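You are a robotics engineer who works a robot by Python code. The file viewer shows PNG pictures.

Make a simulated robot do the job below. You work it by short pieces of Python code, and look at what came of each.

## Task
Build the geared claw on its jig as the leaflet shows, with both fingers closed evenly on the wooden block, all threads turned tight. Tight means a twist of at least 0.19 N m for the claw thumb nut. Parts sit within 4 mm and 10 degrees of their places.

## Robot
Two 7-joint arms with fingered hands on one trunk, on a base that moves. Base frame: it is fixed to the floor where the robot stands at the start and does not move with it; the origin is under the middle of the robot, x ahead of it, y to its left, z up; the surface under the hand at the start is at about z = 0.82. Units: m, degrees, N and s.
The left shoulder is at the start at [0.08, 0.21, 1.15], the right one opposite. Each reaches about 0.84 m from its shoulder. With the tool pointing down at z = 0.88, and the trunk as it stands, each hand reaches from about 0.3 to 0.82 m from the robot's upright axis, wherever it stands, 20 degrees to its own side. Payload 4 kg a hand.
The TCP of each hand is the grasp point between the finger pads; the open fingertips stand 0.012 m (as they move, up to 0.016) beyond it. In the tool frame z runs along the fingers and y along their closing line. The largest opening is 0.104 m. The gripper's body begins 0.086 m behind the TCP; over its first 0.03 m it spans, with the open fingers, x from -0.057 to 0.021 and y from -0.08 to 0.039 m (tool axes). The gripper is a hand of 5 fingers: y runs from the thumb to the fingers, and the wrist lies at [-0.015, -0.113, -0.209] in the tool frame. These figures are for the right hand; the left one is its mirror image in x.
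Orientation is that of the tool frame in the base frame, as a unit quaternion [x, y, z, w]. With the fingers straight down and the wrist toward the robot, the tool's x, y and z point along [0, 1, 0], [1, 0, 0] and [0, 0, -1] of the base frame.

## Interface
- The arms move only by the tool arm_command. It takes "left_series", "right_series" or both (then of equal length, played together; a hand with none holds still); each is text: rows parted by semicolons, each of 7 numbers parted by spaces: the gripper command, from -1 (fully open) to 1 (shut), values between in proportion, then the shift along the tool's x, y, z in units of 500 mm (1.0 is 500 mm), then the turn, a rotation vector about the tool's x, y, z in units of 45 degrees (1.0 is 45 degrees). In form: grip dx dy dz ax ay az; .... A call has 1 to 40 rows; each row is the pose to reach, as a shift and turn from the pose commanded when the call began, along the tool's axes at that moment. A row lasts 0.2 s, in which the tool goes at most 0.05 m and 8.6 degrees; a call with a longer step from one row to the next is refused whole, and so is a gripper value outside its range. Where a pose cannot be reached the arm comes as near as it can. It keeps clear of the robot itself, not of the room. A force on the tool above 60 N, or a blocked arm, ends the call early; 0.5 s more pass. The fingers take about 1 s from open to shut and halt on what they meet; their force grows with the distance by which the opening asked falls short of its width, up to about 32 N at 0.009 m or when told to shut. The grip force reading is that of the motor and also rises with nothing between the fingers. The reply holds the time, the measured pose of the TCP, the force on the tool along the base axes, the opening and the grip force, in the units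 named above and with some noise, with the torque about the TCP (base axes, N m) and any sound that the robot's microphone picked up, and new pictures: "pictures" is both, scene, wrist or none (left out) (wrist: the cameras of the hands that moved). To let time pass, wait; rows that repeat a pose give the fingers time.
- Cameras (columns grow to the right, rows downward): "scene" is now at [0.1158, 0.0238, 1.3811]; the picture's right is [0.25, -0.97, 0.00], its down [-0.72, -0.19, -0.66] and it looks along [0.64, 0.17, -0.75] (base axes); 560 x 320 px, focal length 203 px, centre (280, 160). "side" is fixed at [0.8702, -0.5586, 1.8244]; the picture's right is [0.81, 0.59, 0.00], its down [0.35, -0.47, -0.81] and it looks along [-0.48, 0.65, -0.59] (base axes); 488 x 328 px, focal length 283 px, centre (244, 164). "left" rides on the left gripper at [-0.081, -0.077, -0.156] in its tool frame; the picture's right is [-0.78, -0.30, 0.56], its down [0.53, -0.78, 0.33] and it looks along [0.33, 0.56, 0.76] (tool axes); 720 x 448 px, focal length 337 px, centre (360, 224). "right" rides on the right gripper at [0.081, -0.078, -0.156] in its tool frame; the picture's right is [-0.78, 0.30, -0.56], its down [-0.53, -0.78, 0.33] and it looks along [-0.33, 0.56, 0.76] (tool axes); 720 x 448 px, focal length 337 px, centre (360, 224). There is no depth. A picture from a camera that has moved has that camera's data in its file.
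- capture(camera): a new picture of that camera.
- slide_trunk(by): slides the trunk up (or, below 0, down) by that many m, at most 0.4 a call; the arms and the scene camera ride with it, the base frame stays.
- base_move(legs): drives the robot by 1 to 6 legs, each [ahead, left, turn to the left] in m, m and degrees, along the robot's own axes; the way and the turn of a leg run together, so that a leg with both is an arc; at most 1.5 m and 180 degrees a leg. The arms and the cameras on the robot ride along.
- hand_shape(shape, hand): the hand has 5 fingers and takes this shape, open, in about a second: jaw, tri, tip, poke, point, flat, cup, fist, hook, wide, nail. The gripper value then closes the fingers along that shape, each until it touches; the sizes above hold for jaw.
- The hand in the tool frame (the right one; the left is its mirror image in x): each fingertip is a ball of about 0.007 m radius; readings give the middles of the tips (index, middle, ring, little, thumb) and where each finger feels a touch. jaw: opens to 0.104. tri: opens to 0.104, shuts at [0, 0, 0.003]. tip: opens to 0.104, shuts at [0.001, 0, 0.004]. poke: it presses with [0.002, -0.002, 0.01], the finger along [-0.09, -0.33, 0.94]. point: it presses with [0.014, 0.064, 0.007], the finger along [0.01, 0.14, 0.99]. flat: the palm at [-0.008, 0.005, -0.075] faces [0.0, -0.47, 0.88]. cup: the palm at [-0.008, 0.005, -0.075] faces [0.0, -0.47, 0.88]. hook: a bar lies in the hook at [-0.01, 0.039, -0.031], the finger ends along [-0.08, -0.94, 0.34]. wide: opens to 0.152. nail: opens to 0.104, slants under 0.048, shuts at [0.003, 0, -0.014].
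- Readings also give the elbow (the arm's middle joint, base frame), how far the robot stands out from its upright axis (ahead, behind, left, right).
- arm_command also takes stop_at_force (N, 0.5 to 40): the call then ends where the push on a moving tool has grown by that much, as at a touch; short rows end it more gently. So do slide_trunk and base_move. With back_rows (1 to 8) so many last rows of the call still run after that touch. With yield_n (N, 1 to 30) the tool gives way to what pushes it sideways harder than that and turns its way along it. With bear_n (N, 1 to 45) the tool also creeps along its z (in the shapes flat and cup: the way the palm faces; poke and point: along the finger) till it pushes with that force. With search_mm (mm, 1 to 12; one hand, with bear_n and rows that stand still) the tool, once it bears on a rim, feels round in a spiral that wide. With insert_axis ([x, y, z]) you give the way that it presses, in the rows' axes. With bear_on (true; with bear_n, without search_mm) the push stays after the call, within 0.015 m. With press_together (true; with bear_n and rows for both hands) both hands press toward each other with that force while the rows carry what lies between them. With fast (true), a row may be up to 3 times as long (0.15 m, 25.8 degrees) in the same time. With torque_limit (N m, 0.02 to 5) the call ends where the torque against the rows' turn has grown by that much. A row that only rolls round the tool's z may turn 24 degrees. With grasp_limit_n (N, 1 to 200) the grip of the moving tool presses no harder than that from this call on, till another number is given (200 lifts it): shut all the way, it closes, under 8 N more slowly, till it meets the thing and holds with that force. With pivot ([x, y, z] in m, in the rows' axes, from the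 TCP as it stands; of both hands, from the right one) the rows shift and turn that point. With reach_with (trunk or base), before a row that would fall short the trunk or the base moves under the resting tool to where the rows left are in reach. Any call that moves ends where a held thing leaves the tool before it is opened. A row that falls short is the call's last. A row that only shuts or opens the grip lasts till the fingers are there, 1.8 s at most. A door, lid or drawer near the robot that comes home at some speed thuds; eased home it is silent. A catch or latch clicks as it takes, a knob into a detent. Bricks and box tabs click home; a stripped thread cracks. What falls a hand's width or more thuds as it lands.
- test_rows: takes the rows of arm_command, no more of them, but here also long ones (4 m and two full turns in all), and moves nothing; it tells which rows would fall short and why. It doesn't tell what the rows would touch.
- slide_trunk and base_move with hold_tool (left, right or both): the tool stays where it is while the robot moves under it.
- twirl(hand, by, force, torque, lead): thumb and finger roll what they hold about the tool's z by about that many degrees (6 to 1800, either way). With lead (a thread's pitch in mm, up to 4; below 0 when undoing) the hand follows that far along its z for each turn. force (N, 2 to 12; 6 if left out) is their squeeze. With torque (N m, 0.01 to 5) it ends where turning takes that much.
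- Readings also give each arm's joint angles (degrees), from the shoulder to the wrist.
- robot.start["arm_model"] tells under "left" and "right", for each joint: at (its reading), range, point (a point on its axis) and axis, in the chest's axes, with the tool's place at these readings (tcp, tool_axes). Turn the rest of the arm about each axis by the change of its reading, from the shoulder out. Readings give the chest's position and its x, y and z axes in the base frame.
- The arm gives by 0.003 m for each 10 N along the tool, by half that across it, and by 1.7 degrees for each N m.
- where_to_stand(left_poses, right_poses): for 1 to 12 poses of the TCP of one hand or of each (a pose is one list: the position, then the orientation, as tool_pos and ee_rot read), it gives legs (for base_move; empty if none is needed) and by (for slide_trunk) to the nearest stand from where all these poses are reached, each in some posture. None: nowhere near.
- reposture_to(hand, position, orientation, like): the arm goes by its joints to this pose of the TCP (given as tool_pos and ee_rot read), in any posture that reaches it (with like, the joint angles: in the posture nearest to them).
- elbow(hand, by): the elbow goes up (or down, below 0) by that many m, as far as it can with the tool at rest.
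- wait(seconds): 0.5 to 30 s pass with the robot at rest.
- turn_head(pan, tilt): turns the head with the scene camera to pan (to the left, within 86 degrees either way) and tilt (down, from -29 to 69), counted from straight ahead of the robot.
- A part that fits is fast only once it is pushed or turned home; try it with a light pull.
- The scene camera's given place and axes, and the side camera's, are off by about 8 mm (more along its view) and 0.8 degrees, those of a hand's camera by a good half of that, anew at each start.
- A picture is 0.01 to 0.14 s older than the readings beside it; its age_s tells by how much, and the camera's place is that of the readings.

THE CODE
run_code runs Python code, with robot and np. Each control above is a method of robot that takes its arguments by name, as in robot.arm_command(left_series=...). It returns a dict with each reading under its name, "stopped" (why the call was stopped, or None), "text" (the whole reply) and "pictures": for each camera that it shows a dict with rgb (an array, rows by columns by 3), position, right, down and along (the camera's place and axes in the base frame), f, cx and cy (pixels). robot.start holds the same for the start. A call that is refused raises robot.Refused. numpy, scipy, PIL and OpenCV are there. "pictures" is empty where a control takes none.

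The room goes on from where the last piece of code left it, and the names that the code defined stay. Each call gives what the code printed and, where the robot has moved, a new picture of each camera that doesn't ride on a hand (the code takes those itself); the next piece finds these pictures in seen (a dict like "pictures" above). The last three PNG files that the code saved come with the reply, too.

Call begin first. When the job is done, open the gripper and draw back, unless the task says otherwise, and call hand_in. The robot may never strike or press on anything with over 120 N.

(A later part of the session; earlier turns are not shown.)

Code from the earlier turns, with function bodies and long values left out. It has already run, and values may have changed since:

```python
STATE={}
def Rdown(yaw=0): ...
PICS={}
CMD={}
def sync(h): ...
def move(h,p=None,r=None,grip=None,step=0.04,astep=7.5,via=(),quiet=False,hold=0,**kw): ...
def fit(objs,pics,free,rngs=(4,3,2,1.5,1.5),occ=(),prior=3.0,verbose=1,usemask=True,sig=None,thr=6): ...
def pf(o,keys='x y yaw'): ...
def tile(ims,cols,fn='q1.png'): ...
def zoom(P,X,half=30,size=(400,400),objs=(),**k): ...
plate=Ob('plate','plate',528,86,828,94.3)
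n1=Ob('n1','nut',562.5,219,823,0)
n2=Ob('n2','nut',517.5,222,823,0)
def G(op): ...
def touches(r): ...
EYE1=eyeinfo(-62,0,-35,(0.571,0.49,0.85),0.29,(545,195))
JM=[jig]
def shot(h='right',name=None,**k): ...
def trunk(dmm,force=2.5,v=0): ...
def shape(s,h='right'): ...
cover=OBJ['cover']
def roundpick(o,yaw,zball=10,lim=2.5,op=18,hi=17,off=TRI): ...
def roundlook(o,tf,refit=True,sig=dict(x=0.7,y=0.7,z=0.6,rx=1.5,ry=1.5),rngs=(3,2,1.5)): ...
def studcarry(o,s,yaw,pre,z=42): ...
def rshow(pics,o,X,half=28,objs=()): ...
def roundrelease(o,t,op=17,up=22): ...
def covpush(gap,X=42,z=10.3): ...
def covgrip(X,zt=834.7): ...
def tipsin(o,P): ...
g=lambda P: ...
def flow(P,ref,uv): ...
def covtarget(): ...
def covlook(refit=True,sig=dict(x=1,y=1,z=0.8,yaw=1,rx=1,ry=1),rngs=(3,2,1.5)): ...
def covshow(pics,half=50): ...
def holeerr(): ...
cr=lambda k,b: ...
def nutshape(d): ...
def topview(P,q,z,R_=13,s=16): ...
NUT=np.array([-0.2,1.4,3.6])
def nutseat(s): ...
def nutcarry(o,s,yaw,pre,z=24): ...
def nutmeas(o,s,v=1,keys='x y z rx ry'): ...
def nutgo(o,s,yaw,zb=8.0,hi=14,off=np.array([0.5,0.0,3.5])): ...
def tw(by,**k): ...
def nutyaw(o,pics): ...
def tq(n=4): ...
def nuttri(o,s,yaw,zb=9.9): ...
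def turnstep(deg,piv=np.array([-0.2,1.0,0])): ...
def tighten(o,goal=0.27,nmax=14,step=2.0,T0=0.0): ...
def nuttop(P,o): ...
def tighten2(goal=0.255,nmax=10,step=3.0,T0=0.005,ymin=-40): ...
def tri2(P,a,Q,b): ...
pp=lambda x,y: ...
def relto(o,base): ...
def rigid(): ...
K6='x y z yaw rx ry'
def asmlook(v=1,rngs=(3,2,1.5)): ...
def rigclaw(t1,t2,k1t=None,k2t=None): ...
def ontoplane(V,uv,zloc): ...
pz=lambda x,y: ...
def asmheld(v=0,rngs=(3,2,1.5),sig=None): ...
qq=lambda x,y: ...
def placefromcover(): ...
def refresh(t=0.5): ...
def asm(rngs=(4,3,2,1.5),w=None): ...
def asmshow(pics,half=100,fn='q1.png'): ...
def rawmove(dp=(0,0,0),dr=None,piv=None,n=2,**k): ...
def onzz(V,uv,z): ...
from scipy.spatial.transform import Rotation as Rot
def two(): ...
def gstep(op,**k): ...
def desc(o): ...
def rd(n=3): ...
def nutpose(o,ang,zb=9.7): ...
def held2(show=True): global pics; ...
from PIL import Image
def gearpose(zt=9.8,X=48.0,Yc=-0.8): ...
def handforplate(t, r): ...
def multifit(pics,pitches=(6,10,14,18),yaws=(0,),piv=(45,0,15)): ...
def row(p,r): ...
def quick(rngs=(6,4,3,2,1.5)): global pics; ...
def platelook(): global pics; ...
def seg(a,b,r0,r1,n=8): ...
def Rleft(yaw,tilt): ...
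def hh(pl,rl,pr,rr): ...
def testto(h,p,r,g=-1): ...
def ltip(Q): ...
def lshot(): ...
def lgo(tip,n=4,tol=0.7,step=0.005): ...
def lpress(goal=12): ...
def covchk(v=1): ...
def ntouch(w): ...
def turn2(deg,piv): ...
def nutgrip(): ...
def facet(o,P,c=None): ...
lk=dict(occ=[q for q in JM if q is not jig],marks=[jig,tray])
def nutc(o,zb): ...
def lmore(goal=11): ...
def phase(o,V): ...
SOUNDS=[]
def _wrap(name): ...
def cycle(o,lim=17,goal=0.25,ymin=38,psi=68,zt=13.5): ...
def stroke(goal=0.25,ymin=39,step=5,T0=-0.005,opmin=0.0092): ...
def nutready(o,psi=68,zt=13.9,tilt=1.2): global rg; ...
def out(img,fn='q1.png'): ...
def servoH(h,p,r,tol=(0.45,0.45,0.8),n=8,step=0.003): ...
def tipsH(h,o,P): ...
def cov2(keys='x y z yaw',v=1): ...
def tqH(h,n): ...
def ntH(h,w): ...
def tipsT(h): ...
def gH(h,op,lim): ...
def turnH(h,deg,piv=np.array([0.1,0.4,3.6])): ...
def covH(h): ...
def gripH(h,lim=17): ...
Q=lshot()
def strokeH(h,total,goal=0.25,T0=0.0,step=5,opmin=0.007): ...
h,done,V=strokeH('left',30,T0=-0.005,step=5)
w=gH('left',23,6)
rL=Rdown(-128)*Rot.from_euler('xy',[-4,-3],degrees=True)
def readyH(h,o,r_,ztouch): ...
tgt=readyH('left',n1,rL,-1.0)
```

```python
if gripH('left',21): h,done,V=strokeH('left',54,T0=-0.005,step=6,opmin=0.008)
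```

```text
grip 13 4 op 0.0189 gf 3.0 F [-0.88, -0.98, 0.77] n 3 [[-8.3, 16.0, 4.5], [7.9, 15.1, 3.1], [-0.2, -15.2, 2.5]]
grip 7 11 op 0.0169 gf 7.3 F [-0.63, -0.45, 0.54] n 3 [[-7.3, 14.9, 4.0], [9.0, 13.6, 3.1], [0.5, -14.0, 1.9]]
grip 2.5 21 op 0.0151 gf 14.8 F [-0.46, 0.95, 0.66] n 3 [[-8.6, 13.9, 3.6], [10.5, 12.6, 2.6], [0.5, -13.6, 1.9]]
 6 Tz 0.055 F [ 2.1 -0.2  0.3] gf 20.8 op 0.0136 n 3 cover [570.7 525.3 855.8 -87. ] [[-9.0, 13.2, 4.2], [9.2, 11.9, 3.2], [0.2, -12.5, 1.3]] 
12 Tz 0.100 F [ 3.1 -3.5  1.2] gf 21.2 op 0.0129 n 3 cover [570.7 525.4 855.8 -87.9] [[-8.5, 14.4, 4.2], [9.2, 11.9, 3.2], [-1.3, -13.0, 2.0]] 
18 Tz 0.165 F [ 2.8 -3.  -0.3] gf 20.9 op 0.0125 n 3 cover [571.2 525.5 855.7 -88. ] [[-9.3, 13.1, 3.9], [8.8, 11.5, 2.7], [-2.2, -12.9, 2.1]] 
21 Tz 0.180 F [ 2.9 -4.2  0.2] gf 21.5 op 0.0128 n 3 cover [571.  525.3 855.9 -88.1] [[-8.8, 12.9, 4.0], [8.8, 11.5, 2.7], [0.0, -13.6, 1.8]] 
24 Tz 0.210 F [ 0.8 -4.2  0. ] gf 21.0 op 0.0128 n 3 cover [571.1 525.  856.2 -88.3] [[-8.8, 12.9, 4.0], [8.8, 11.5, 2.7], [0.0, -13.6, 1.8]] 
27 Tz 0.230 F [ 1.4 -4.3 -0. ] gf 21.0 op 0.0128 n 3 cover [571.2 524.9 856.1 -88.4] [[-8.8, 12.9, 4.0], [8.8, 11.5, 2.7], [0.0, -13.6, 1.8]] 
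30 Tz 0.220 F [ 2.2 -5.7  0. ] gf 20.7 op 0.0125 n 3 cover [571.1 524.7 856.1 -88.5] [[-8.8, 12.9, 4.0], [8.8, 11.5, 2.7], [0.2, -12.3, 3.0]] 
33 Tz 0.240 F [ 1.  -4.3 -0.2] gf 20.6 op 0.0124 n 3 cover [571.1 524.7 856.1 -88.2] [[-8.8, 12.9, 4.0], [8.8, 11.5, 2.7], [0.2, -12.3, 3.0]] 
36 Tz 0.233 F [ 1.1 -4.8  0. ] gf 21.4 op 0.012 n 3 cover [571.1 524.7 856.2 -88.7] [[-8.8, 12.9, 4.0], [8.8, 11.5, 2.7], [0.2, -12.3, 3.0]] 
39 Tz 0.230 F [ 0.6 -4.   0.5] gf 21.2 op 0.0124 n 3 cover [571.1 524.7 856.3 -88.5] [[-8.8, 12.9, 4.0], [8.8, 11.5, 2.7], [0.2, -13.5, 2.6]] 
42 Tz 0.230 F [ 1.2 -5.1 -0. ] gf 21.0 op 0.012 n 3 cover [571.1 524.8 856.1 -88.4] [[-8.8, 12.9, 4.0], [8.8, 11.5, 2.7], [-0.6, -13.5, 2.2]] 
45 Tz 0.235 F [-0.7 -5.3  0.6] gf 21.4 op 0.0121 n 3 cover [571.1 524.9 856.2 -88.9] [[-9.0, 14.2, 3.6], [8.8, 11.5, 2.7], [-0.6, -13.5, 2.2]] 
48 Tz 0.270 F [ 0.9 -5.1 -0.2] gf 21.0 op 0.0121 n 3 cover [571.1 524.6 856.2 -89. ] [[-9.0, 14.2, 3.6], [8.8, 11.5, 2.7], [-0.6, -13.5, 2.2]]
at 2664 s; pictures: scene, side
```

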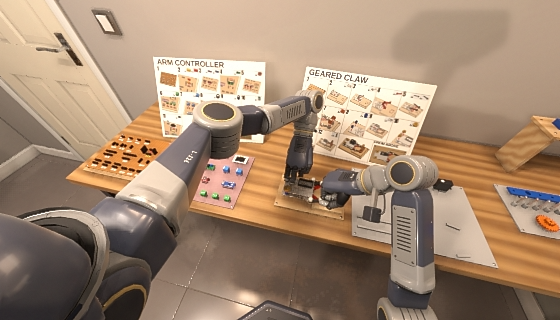

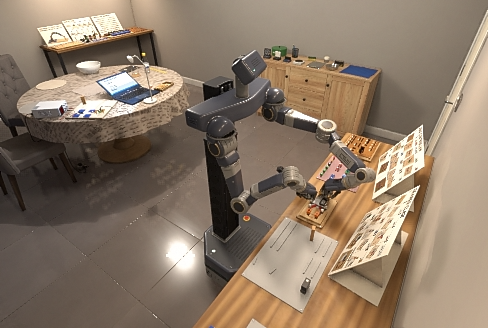

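```python
T,F,w=tqH('left',6);print('final twist',T[2]+0.005,F)
move('left',grip=G(23),quiet=True);w=refresh();print(w['left_mean force'],tipsT('left'))
Q=lshot();print('phase',phase(n1,Q))
move('left',CMD['left'][0]+[0,0,0.018],step=0.004,quiet=True,stop_at_force=4,grasp_limit_n=6)
move('left',(tgt+[-10,10,50])/1000,Rdown(-128),step=0.008,hold=1,quiet=True)
P,Q=cov2();print('n1',phase(n1,Q),phase(n1,P),'n2',phase(n2,Q),phase(n2,P))
tile([zoom(W,plate.w(20,0,15),70,(780,700),objs=[cover],occ=JM) for W in (P,Q)],2,'q1.png')
```

```text
final twist 0.25666666666666665 [ 0.1667 -5.3167  0.0333]
[-0.3, -0.04, 0.15] [[-8.5, 17.6, 4.7], [8.7, 17.3, 2.7], [0.1, -16.7, 1.7]]
phase (np.float64(26.3), np.float64(0.13))
   cover [570.76 524.82 856.02 -88.77] 597 0.46
n1 (np.float64(25.3), np.float64(0.36)) (np.float64(4.8), np.float64(0.09)) n2 (np.float64(3.8), np.float64(0.17)) (np.float64(3.7), np.float64(0.34))
at 2673 s; pictures: scene, side, q1.png
```

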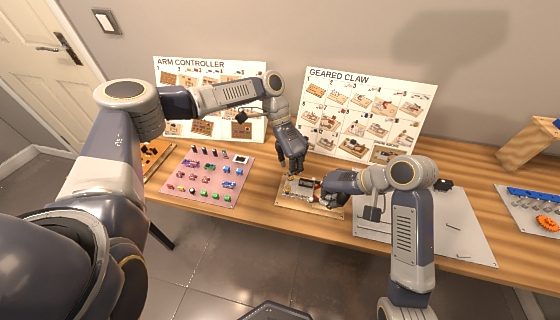

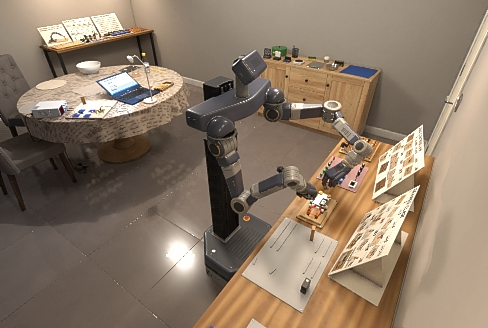

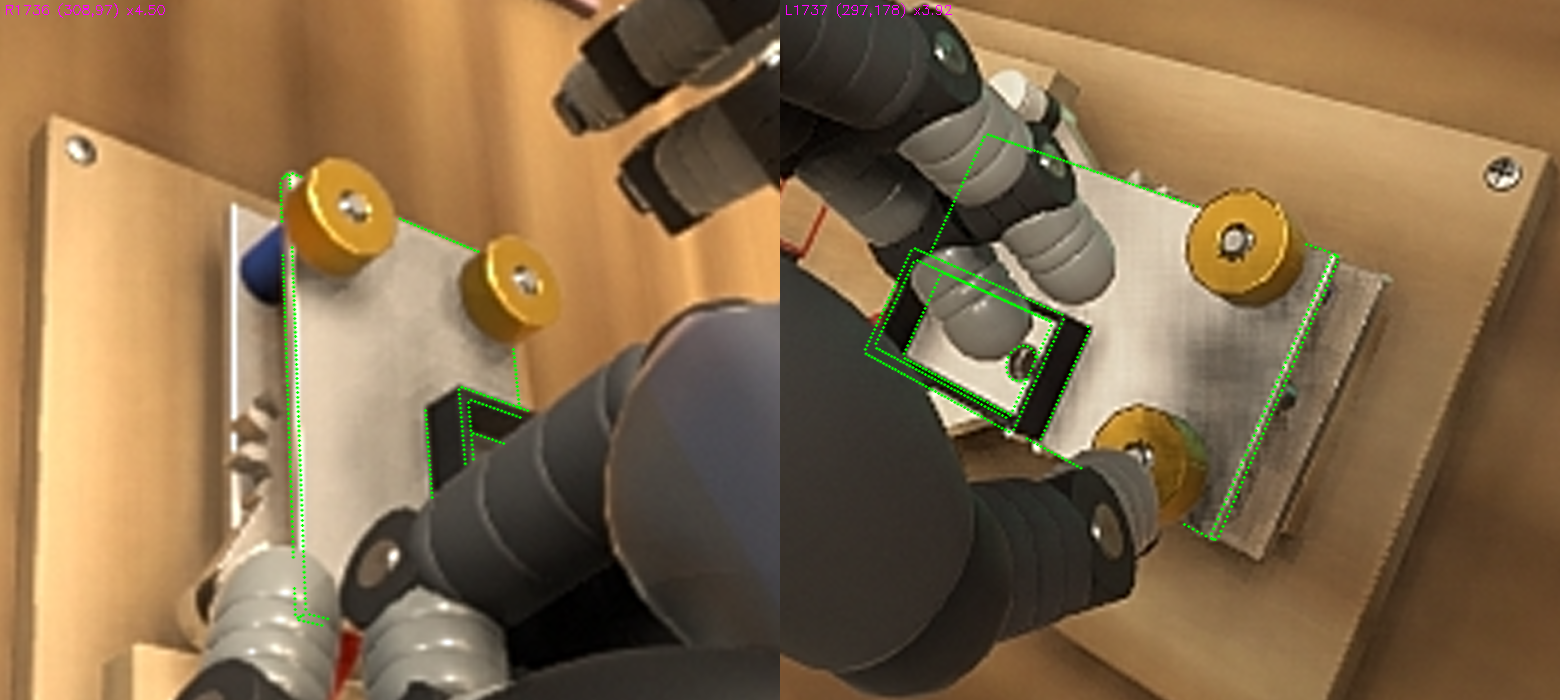

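```python
print(EYE1 if 'EYE1' in globals() else None)
move('left',np.array([0.610,0.620,0.960]),Rdown(-90),step=0.015,quiet=True,grip=-1)
shape('tip','left');shape('fist','left')
REYE=Rot.from_quat([0.946,0.117,-0.108,0.282])
move('left',np.array([0.630,0.645,0.915]),REYE,step=0.012,hold=1)
w=refresh();tt=float([l for l in w['text'].split('\n') if 'trunk travel' in l][0].split('[')[1].split(',')[0]);d=0.616+tt;print(d)
r=robot.slide_trunk(by=d+0.02,hold_tool='both');STATE.update({k:v_ for k,v_ in r.items() if k.startswith(('left','right'))});sync('left');sync('right')
move('right',np.array([0.530,0.450,0.950]),Rdown(55),step=0.015,quiet=True,grip=-1)
shape('tip');shape('tri')
rR=Rdown(50)*Rot.from_euler('xy',[-4,0],degrees=True)
move('right',(n2.w(0,0,10)+[0,0,35]-rR.apply(NUT))/1000,rR,step=0.012,hold=1,grip=G(24),grasp_limit_n=4,quiet=True)
tg2=readyH('right',n2,rR,0.0)
P=shot(verbose=0,**lk);Q=lshot()
tile([zoom(W,n2.w(0,0,10),50,(780,700),objs=[cover],occ=JM,usemask=True) for W in (P,Q)],2,'q1.png')
```

```text
(array([0.6542, 0.6161, 0.8876]), Rotation.from_matrix(array([[ 0.8829,  0.4695, -0.    ],
                            [ 0.3846, -0.7233, -0.5736],
                            [-0.2693,  0.5064, -0.8192]])))
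L t=2679 p=[0.6305 0.6433 0.9141] yaw=-70.9 z=[-0.138 -0.559 -0.818] F=[-0.5, 0.3, -0.4] T=[0.01, -0.02, 0.0] op=0.0000 gf=0.0
0.07599999999999996
servo right 3 [0.12 0.1  0.16] [-0.2 -0.   0.1]
  0.9 -0.14  0.7 -0.03  0.8 -0.23  -0.0 -0.31  -0.7 -0.34  -1.5 -0.49
ready [ 0.4  0.3 -1.7] [-0.16, 0.12, 0.1] [[-21.0, -17.8, 10.8], [-9.8, -2.5, 11.3], [14.8, -36.0, 10.6]] phase (np.float64(5.2), np.float64(0.35)) cover yaw -89.0
at 2701 s; pictures: scene, side, q1.png
```

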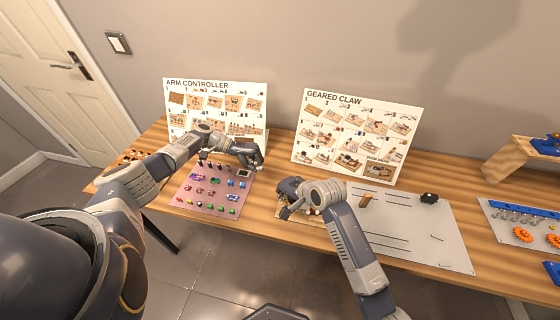

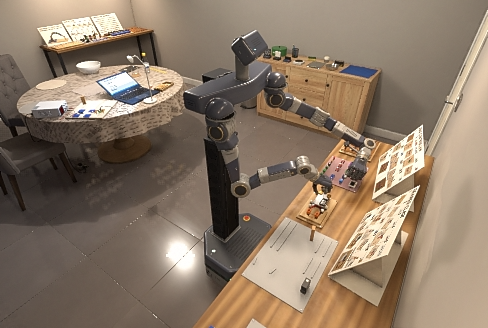

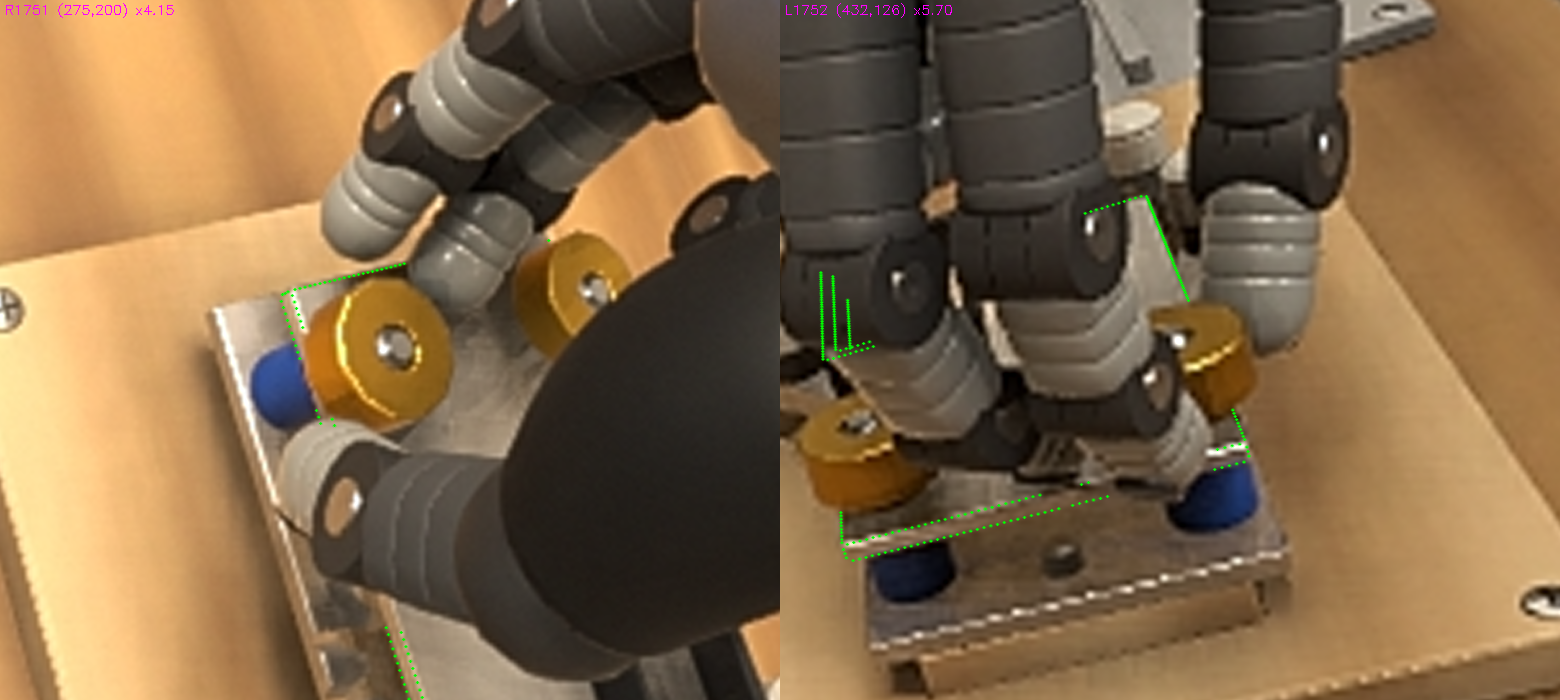

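```python
trunk(16,None)
rR=Rdown(22)*Rot.from_euler('xy',[-4,3],degrees=True)
tg2=readyH('right',n2,rR,-0.4)
T0R,F,w=tqH('right',6);print('free',T0R,F)
P=shot(verbose=0,**lk);Q=lshot()
tile([zoom(W,n2.w(0,0,10),50,(780,700),objs=[cover],occ=JM,usemask=True) for W in (P,Q)],2,'q1.png')
```

```text
servo right 1 [ 0.16 -0.03  0.39] [ 0.3 -0.4 -0.1]
  0.9 0.85  0.4 0.34  0.1 1.36
ready [-0.1 -0.   0.5] [-1.56, 0.3, 0.58] [[-16.2, -9.0, 13.6], [1.4, -2.3, 13.8], [7.0, -41.8, 12.5]] phase (np.float64(4.4), np.float64(0.34)) cover yaw -89.1
free [ 0.0033 -0.015   0.0167] [-1.5     0.4667  0.5333]
at 2713 s; pictures: scene, side, q1.png
```

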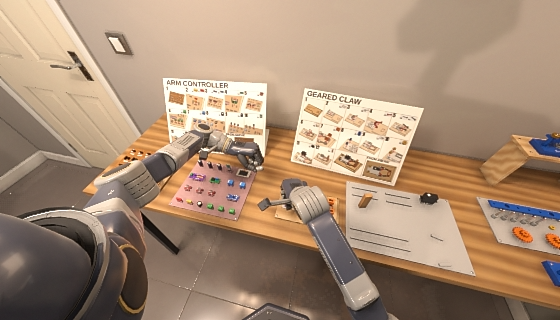

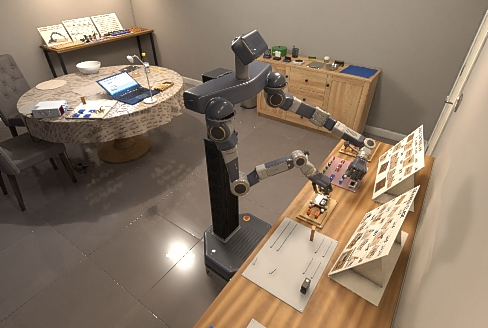

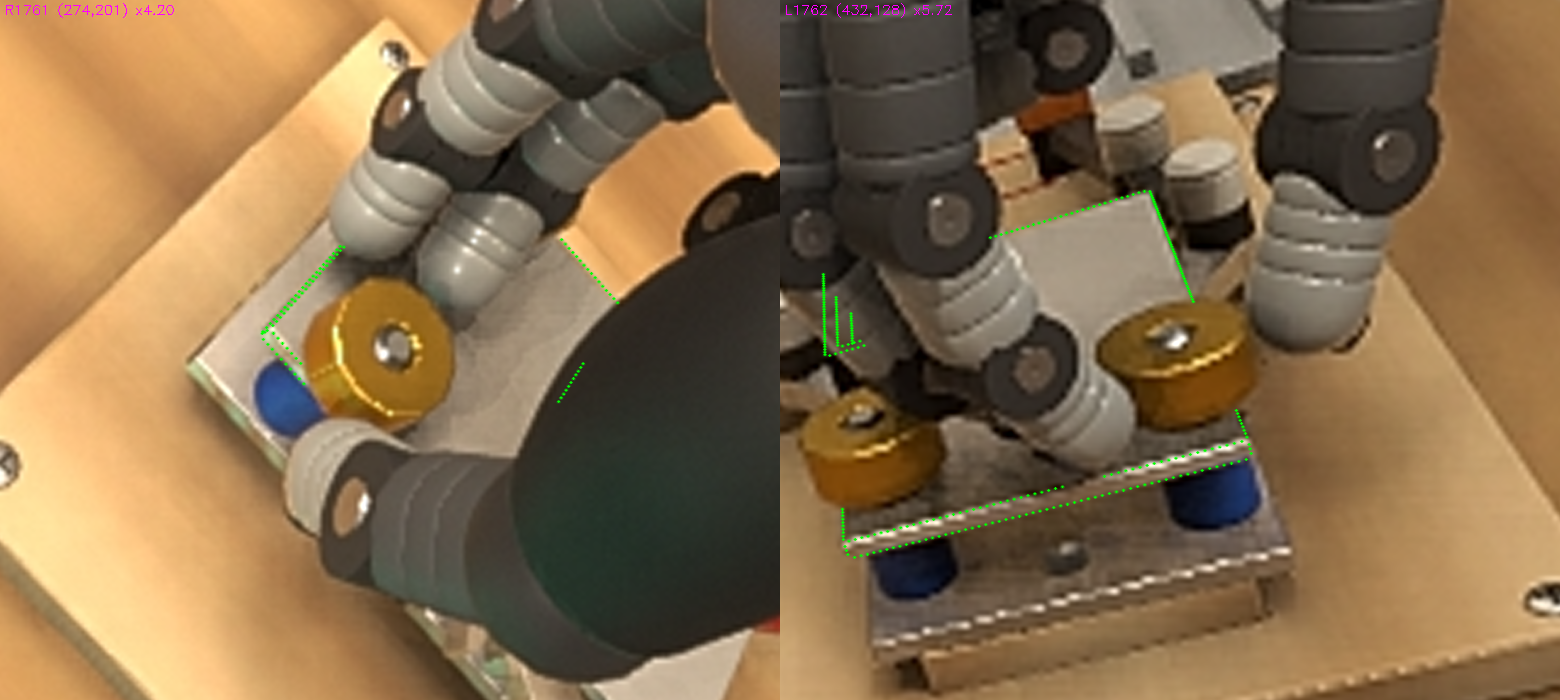

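```python
w=gH('right',19.5,4)
for i in range(5):
    trunk(-0.55,None);w=refresh();V=shot(verbose=0,**lk);print(w['right_mean force'],tipsH('right',cover,V),touches(w))
    if w['right_mean force'][2]>1.1 or tipsH('right',cover,V)[0][2]<11.9: break
if w['right_mean force'][2]>1.1: trunk(0.5,None)
T0R,F,w=tqH('right',5);print('free',T0R,F)
ok=gripH('right',21)
T,F,w=tqH('right',3);V=shot(verbose=0,**lk);print(ok,T,F,w['right_grasp_force'],tipsH('right',cover,V),touches(w))
```

```text
grip 19.5 4 op 0.0191 gf 0.1 F [0.16, 0.13, 0.27] n 0 [[9.1, 17.2, 4.3], [-8.9, 16.3, 3.4], [-0.2, -17.9, 2.7]]
[-0.05, 0.17, 0.2] [[-14.5, -9.5, 12.9], [2.7, -3.9, 12.7], [6.8, -38.9, 11.2]] ['right_touch: [-, -, -, -, [-0.0021, -0.0104, 0.003]]']
[0.01, -0.2, 1.11] [[-15.0, -9.6, 12.6], [2.1, -3.9, 12.4], [6.3, -39.0, 10.9]] ['right_touch: [-, [-0.0104, 0.0327, 0.0014], -, -, -]']
free [0.01  0.    0.018] [-0.82  0.08  0.82]
grip 13 4 op 0.018 gf 4.4 F [-1.78, -0.97, 0.43] n 2 [[9.0, 14.1, 2.6], [-9.1, 13.5, 3.0], [-0.7, -15.4, 3.7]]
False [0.01   0.0133 0.0067] [-2.2667 -0.4333 -0.2667] 4.1 [[-13.1, -12.7, 14.2], [3.9, -6.7, 12.8], [6.4, -36.6, 10.3]] ['right_touch: [-, [-0.0063, 0.0088, 0.0021], -, -, [-0.0007, -0.0102, 0.0028]]']
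at 2723 s; pictures: scene, side
```

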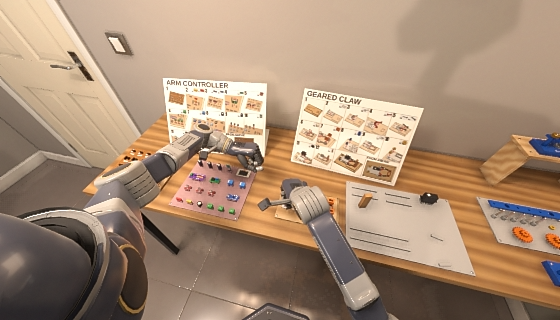

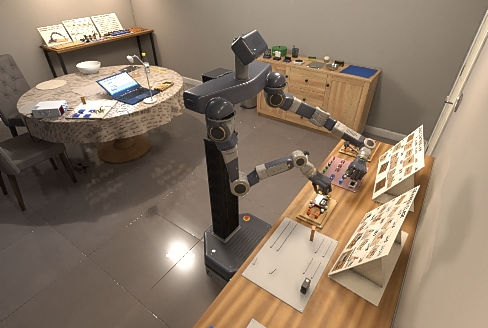

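```python
w=gH('right',21,4)
trunk(15,None)
rR=Rdown(8)*Rot.from_euler('xy',[-4,2],degrees=True)
P,Q=cov2(v=0);fit([n2],[P,Q],pf(n2,'x y z'),occ=[q for q in JM if q is not n2],thr=3,rngs=(2,1.5),verbose=0)
tg=n2.w(0,0,0)*[1,1,0]+[0,0,855.8+12.7]-rR.apply([0,0.7,3.4])*[1,1,0]-rR.apply([0,15,4.2])*[0,0,1]
V=servoH('right',tg+[0,0,14],rR,tol=(0.4,0.4,1.0),step=0.005)
trunk(tg[2]+1.0-V['vp'][2]*1000,2.5)
for i in range(6):
    w=refresh();V=shot(verbose=0,**lk);print(np.round(V['vp']*1000-tg,1),w['right_mean force'],tipsH('right',cover,V),touches(w))
    if w['right_mean force'][2]>1.1: break
    trunk(-0.55,None)
trunk(0.5,None)
print('phases',phase(n2,V),phase(n1,V))
ok=gripH('right',21)
T,F,w=tqH('right',3);V=shot(verbose=0,**lk);print(ok,T,F,w['right_grasp_force'],tipsH('right',cover,V),touches(w))
```

```text
grip 21 4 op 0.0201 gf 0.1 F [-0.37, 0.21, 0.05] n 1 [[9.1, 14.6, 2.9], [-9.4, 15.4, 2.8], [0.0, -17.9, 2.8]]
servo right 2 [0.06 0.09 0.17] [ 0.  -0.2  0.1]
[0.3 0.4 1.2] [0.16, -0.2, 0.28] [[-11.4, -7.5, 14.4], [6.8, -4.5, 14.7], [1.9, -40.4, 12.7]] []
[-0.4  0.6 -0. ] [-0.42, -0.15, -0.02] [[-11.6, -8.2, 13.1], [6.6, -5.2, 13.5], [1.8, -41.1, 11.4]] []
[ 0.2 -0.1 -0.6] [0.11, -0.32, 0.24] [[-10.9, -7.7, 12.6], [7.3, -4.7, 12.9], [2.5, -40.6, 10.9]] []
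[ 0.   0.5 -0.8] [-0.54, 0.05, 1.07] [[-11.5, -7.8, 12.3], [6.5, -5.2, 12.2], [1.8, -40.7, 10.5]] ['right_touch: [-, [-0.0079, 0.0345, 0.0018], -, -, -]']
[ 0.   0.2 -0.9] [-0.79, 0.39, 1.69] [[-11.2, -7.8, 12.1], [6.8, -5.2, 12.0], [2.1, -40.7, 10.6]] ['right_touch: [-, [-0.0082, 0.0346, 0.001], -, -, -]']
phases (np.float64(3.8), np.float64(0.35)) (np.float64(10.7), np.float64(0.35))
grip 13 4 op 0.0126 gf 0.8 F [-2.17, -0.13, 0.72] n 1 [[8.0, 11.3, 2.9], [-8.7, 13.4, 2.6], [0.2, -13.4, 3.0]]
False [-0.01    0.0067  0.02  ] [-1.1333  0.0667  0.2667] 0.4 [[-8.8, -11.3, 11.4], [8.1, -7.8, 12.0], [1.6, -36.4, 10.3]] ['right_touch: [-, -, -, -, [-0.0012, -0.0088, 0.0035]]']
at 2736 s; pictures: scene, side
```

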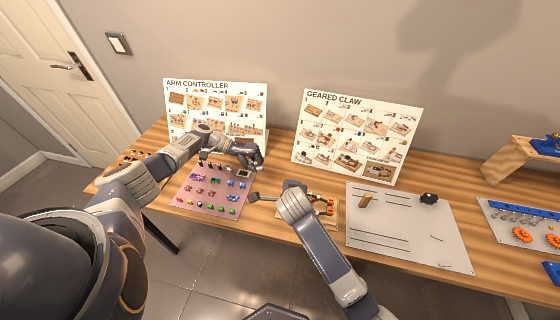

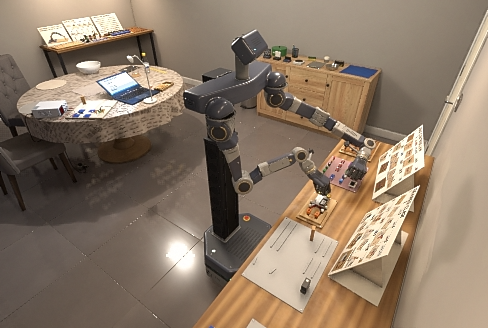

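```python
w=gH('right',20,4)
trunk(20,None)
move('right',np.array([0.575,0.485,0.905]),Rdown(30),step=0.01,hold=1,quiet=True)
P,Q=cov2()
for o in(n1,n2): fit([o],[P,Q],pf(o,'x y z'),occ=[q for q in JM if q is not o],thr=3,rngs=(2,1.5),verbose=0);print(o.name,np.round(relto(o,cover)[0],2),phase(o,P),phase(o,Q))
Lp=PICS['L1737']
tile([np.array(Image.fromarray(facet(o,V)).resize((400,400),Image.BICUBIC)) for o in(n1,n2) for V in (Lp,PICS['R1751'],P,Q)],4,'q1.png')
```

```text
grip 20 4 op 0.0209 gf 0.0 F [-0.82, -0.04, 0.7] n 1 [[8.5, 17.3, 4.4], [-8.6, 16.8, 4.0], [0.2, -17.6, 4.3]]
   cover [570.82 525.15 856.08 -88.99] 1053 0.27
n1 [ 0.15 21.23  3.37] (np.float64(25.6), np.float64(0.38)) (np.float64(16.4), np.float64(0.12))
n2 [ -0.08 -22.52   3.26] (np.float64(4.3), np.float64(0.45)) (np.float64(9.0), np.float64(0.06))
at 2740 s; pictures: scene, side, q1.png
```

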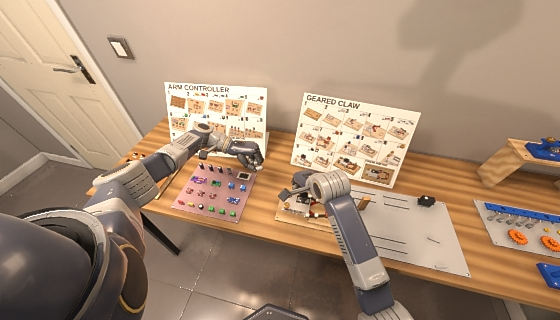

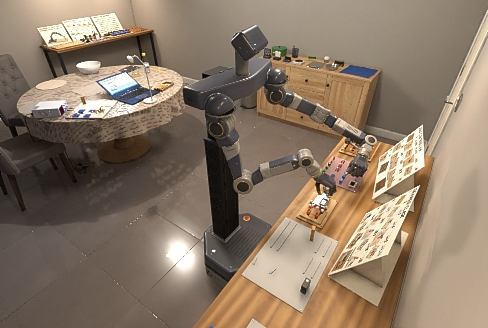

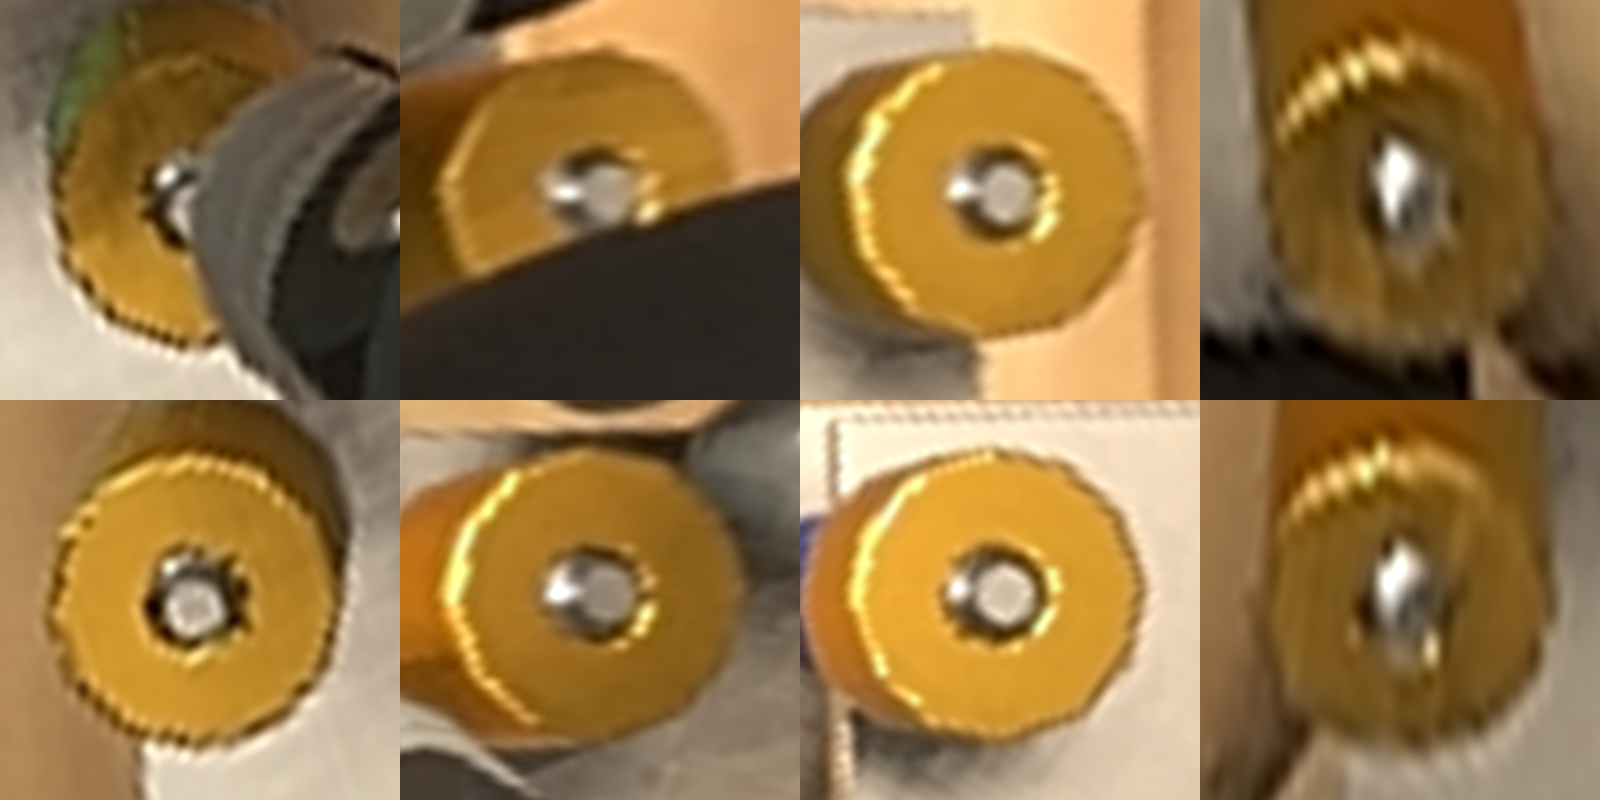

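```python
rR=Rdown(6)*Rot.from_euler('xy',[-4,1.5],degrees=True)
tg=n2.w(0,0,0)*[1,1,0]+[0,0,855.8+12.7]-rR.apply([0,0.4,3.4])*[1,1,0]-rR.apply([0,15,4.2])*[0,0,1]
move('right',(tg+[0,0,30])/1000,rR,step=0.008,quiet=True,grip=G(20))
V=servoH('right',tg+[0,0,14],rR,tol=(0.4,0.4,1.0),step=0.005)
trunk(tg[2]+1.2-V['vp'][2]*1000,2.5)
for i in range(4):
    w=refresh();V=shot(verbose=0,**lk);tp=tipsH('right',cover,V);print(np.round(V['vp']*1000-tg,1),w['right_mean force'],tp,touches(w))
    dz=V['vp'][2]*1000-tg[2]-0.05
    if w['right_mean force'][2]>0.9 or dz<0.25: break
    trunk(-min(dz,0.7),None)
w=gH('right',12,5)
if ntH('right',w)==3:
    w=gH('right',7,12)
    if ntH('right',w)==3: w=gH('right',2.5,21)
T,F,w=tqH('right',3);V=shot(verbose=0,**lk);print(T,F,w['right_grasp_force'],w['right_opening'],tipsH('right',cover,V),touches(w))
```

```text
servo right 1 [ 0.22 -0.07  0.57] [-0.  -0.   0.1]
[0.4 0.1 1.1] [0.06, -0.17, 0.16] [[-10.1, -6.0, 13.8], [8.1, -4.8, 14.2], [1.2, -39.9, 11.2]] []
[ 0.6 -0.3  0.4] [-0.43, 0.2, 0.53] [[-9.7, -5.8, 13.1], [8.4, -4.7, 13.5], [1.6, -39.8, 10.5]] []
[ 0.6 -0.2  0.5] [-0.34, 0.07, 0.22] [[-9.8, -5.8, 13.2], [8.4, -4.6, 13.5], [1.5, -39.7, 10.6]] []
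[ 0.8 -0.6 -0.2] [-0.04, 0.43, -0.49] [[-9.4, -5.6, 12.4], [8.8, -4.4, 12.8], [1.9, -39.5, 9.8]] []
grip 12 5 op 0.0194 gf 5.1 F [-2.3, -0.28, -0.18] n 3 [[9.3, 13.8, 3.4], [-9.2, 14.5, 2.5], [0.1, -14.9, 1.7]]
grip 7 12 op 0.0175 gf 12.2 F [-3.39, -0.37, -0.35] n 3 [[7.8, 13.7, 3.0], [-8.8, 12.5, 2.4], [-0.4, -13.9, 2.3]]
grip 2.5 21 op 0.0141 gf 21.3 F [-3.72, -0.49, 0.29] n 3 [[8.9, 13.2, 2.9], [-8.4, 13.2, 3.4], [-0.7, -13.2, 1.8]]
[0.0267 0.04   0.04  ] [-4.6    -0.6667  0.4667] 20.7 0.0141 [[-9.9, -11.3, 13.3], [7.3, -9.7, 12.3], [2.1, -36.7, 12.3]] ['right_touch: [[0.0049, 0.0103, 0.0028], [-0.0065, 0.0091, 0.0015], -, -, [0.0007, -0.0086, 0.0031]]']
at 2754 s; pictures: scene, side
```

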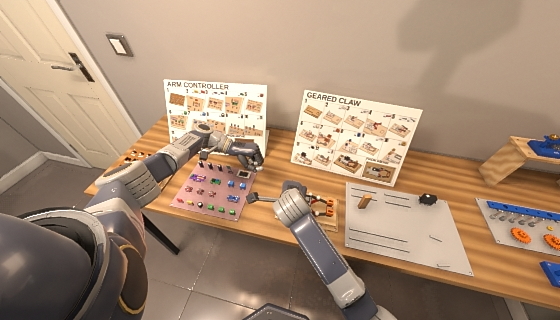

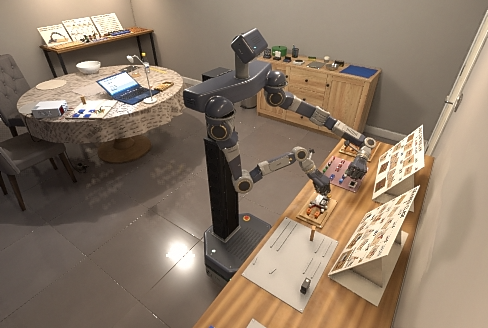

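```python
move('right',CMD['right'][0]+[-0.001,0,0],quiet=True,hold=1);T,F,w=tqH('right',2);print(T,F)
h,done,V=strokeH('right',36,goal=0.245,T0=0.005,step=5,opmin=0.009)
```

```text
[0.005 0.035 0.035] [-3.65 -0.1   0.05]
 5 Tz 0.095 F [-3.   0.5 -0.2] gf 20.6 op 0.014 n 3 cover [570.8 524.5 856.4 -89. ] [[8.9, 13.2, 2.9], [-8.4, 13.2, 3.4], [-0.6, -13.7, 1.5]] 
10 Tz 0.135 F [-3.8  0.6  0.1] gf 20.7 op 0.0142 n 3 cover [571.1 524.6 856.6 -89.2] [[8.1, 12.7, 2.9], [-8.4, 13.2, 3.4], [-1.8, -13.4, 2.1]] 
15 Tz 0.198 F [-2.2 -0.4  0.1] gf 20.8 op 0.0143 n 3 cover [571.  524.7 856.5 -89.2] [[8.5, 13.0, 2.8], [-10.7, 13.0, 2.7], [-0.7, -12.7, 2.1]] 
18 Tz 0.128 F [-3.8 -6.   1.1] gf 21.0 op 0.0134 n 3 cover [571.  524.8 856.5 -89.4] [[6.6, 15.0, 4.4], [-9.2, 11.1, 2.2], [1.3, -12.9, 2.2]]
at 2764 s; pictures: scene, side
```

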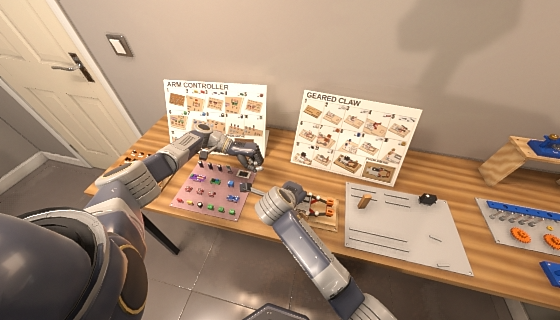

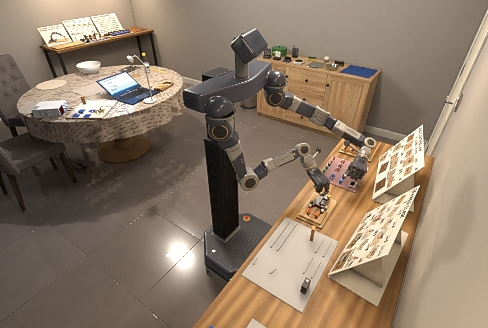

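```python
move('right',grip=G(20),quiet=True);w=refresh();print(w['right_mean force'])
trunk(20,None)
move('right',np.array([0.575,0.485,0.905]),Rdown(30),step=0.01,hold=1,quiet=True,grasp_limit_n=5)
P,Q=cov2()
for o in(n1,n2): fit([o],[P,Q],pf(o,'x y z'),occ=[q for q in JM if q is not o],thr=3,rngs=(2,1.5),verbose=0);print(o.name,np.round(relto(o,cover)[0],2),phase(o,P))
```

```text
[0.54, -1.62, -0.27]
   cover [570.77 524.99 855.88 -89.47] 1042 0.28
n1 [-0.15 21.42  3.31] (np.float64(26.2), np.float64(0.37))
n2 [ -0.32 -22.48   3.31] (np.float64(22.3), np.float64(0.43))
at 2769 s; pictures: scene, side
```

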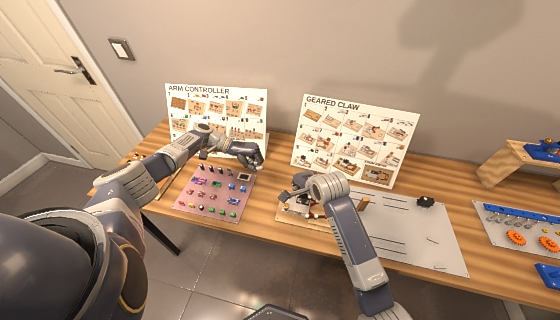

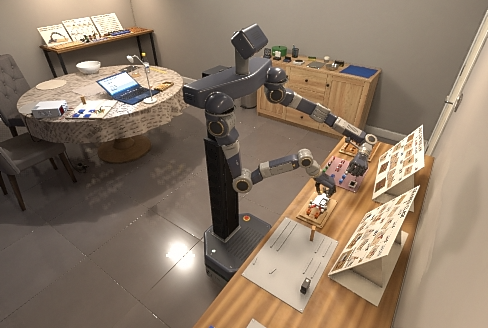

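```python
def n2grip(psi=8):
    global rR,tg
    rR=Rdown(psi)*Rot.from_euler('xy',[-4,1.0],degrees=True)
    tg=n2.w(0,0,0)*[1,1,0]+[-0.3,0,855.8+12.7]-rR.apply([0,0.6,3.4])*[1,1,0]-rR.apply([0,15,4.2])*[0,0,1]
    move('right',(tg+[0,0,30])/1000,rR,step=0.008,quiet=True,grip=G(20.5))
    V=servoH('right',tg+[0,0,14],rR,tol=(0.4,0.4,1.0),step=0.005)
    trunk(tg[2]+1.0-V['vp'][2]*1000,2.5)
    for i in range(4):
        w=refresh();V=shot(verbose=0,**lk);tp=tipsH('right',cover,V)
        dz=V['vp'][2]*1000-tg[2]+0.15
        if w['right_mean force'][2]>0.9 or dz<0.25: break
        trunk(-min(dz,0.7),None)
    print(np.round(V['vp']*1000-tg,1),w['right_mean force'],tp,touches(w))
    w=gH('right',12,5)
    if ntH('right',w)==3:
        w=gH('right',7,12)
        if ntH('right',w)==3: w=gH('right',2.5,21)
    T,F,w=tqH('right',3);print(T,F,w['right_grasp_force'],w['right_opening'],ntH('right',w))
    return ntH('right',w)==3 and w['right_grasp_force']>15
if n2grip(): h,done,V=strokeH('right',36,goal=0.245,T0=0.005,step=5,opmin=0.009)
```

```text
servo right 3 [-0.1   0.25  0.29] [ 0.2 -0.  -0.1]
[-0.6 -0.  -0.2] [-0.35, 0.28, -0.03] [[-10.3, -8.4, 13.0], [7.1, -5.7, 12.2], [2.1, -41.9, 11.0]] []
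grip 12 5 op 0.0168 gf 4.9 F [-0.26, 0.25, 0.29] n 3 [[8.3, 14.2, 2.5], [-8.8, 14.8, 4.0], [-0.1, -14.1, 2.0]]
grip 7 12 op 0.0152 gf 12.0 F [-1.28, 0.44, 0.15] n 3 [[8.5, 13.3, 2.7], [-10.3, 13.8, 2.0], [0.1, -14.4, 3.7]]
grip 2.5 21 op 0.0134 gf 20.6 F [-1.68, -0.33, 0.05] n 3 [[9.1, 13.2, 3.4], [-9.4, 14.3, 2.5], [-0.1, -12.6, 2.8]]
[-0.0033  0.02   -0.0567] [-1.6    -0.1333  0.1667] 20.8 0.0134 3
 5 Tz -0.025 F [-3.8  0.6 -0.1] gf 21.1 op 0.013 n 3 cover [570.9 524.9 856.1 -89.1] [[9.6, 12.2, 3.3], [-8.7, 13.0, 2.6], [-0.2, -12.5, 2.9]] 
10 Tz 0.010 F [-3.6  0.6 -0. ] gf 21.4 op 0.0124 n 3 cover [571.1 524.4 856.  -89.2] [[9.3, 11.8, 2.7], [-9.3, 14.1, 4.9], [-2.0, -12.6, 2.8]] 
15 Tz 0.135 F [-1.4  2.6  0.8] gf 20.3 op 0.0122 n 3 cover [571.  524.3 855.9 -89.2] [[7.5, 11.3, 3.6], [-9.3, 14.1, 4.9], [-2.0, -12.6, 2.8]] 
20 Tz 0.203 F [-3.1  0.8  1.6] gf 20.8 op 0.0126 n 3 cover [571.  524.5 855.9 -89.5] [[7.6, 10.3, 2.6], [-9.6, 14.0, 3.7], [-0.3, -12.8, 2.1]] 
23 Tz -0.003 F [5.9 2.3 2.7] gf 7.0 op 0.0047 n 2 cover [571.1 524.4 857.4 -90. ] [[8.5, 9.6, 3.1], [-9.1, 5.5, 2.5], [6.9, 4.6, -2.4]]
at 2792 s; pictures: scene, side
```

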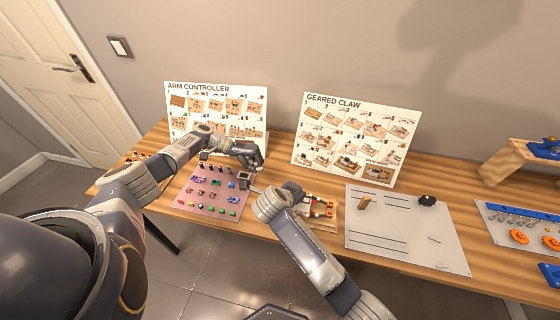

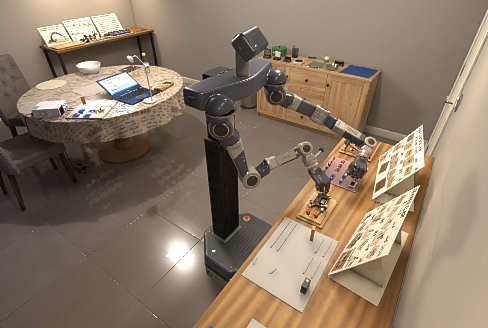

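```python
r=move('right',grip=G(22),quiet=True,grasp_limit_n=6);w=refresh();print(w['right_mean force'],tipsT('right'),r.get('stopped'))
trunk(20,None);sync('right')
move('right',np.array([0.575,0.485,0.910]),Rdown(30),step=0.008,hold=1,quiet=True)
P,Q=cov2()
res=fit([cover],[P,Q],pf(cover,K6),occ=[n1,n2],thr=4,rngs=(3,2,1.5),verbose=0);print(np.round([cover.v[k] for k in K6.split()],2),res[:2]);placefromcover()
for o in(n1,n2): fit([o],[P,Q],pf(o,'x y z'),occ=[q for q in JM if q is not o],thr=3,rngs=(2,1.5),verbose=0);print(o.name,np.round(relto(o,cover)[0],2),phase(o,P))
tile([zoom(W,plate.w(20,0,15),70,(780,700),objs=[cover],occ=JM,usemask=True) for W in (P,Q)],2,'q1.png')
```

```text
[-0.12, 0.44, 0.25] [[8.5, 18.8, 3.9], [-8.4, 18.0, 3.8], [-2.0, -23.0, 3.9]] None
   cover [571.04 524.4  855.81 -88.27] 1073 0.25
[570.98 524.38 856.02 -88.16   0.34  -0.08] (1086, np.float64(0.23784232235834826))
n1 [-0.22 21.52  3.08] (np.float64(27.3), np.float64(0.32))
n2 [ -0.42 -22.37   3.21] (np.float64(29.8), np.float64(0.42))
at 2798 s; pictures: scene, side, q1.png
```

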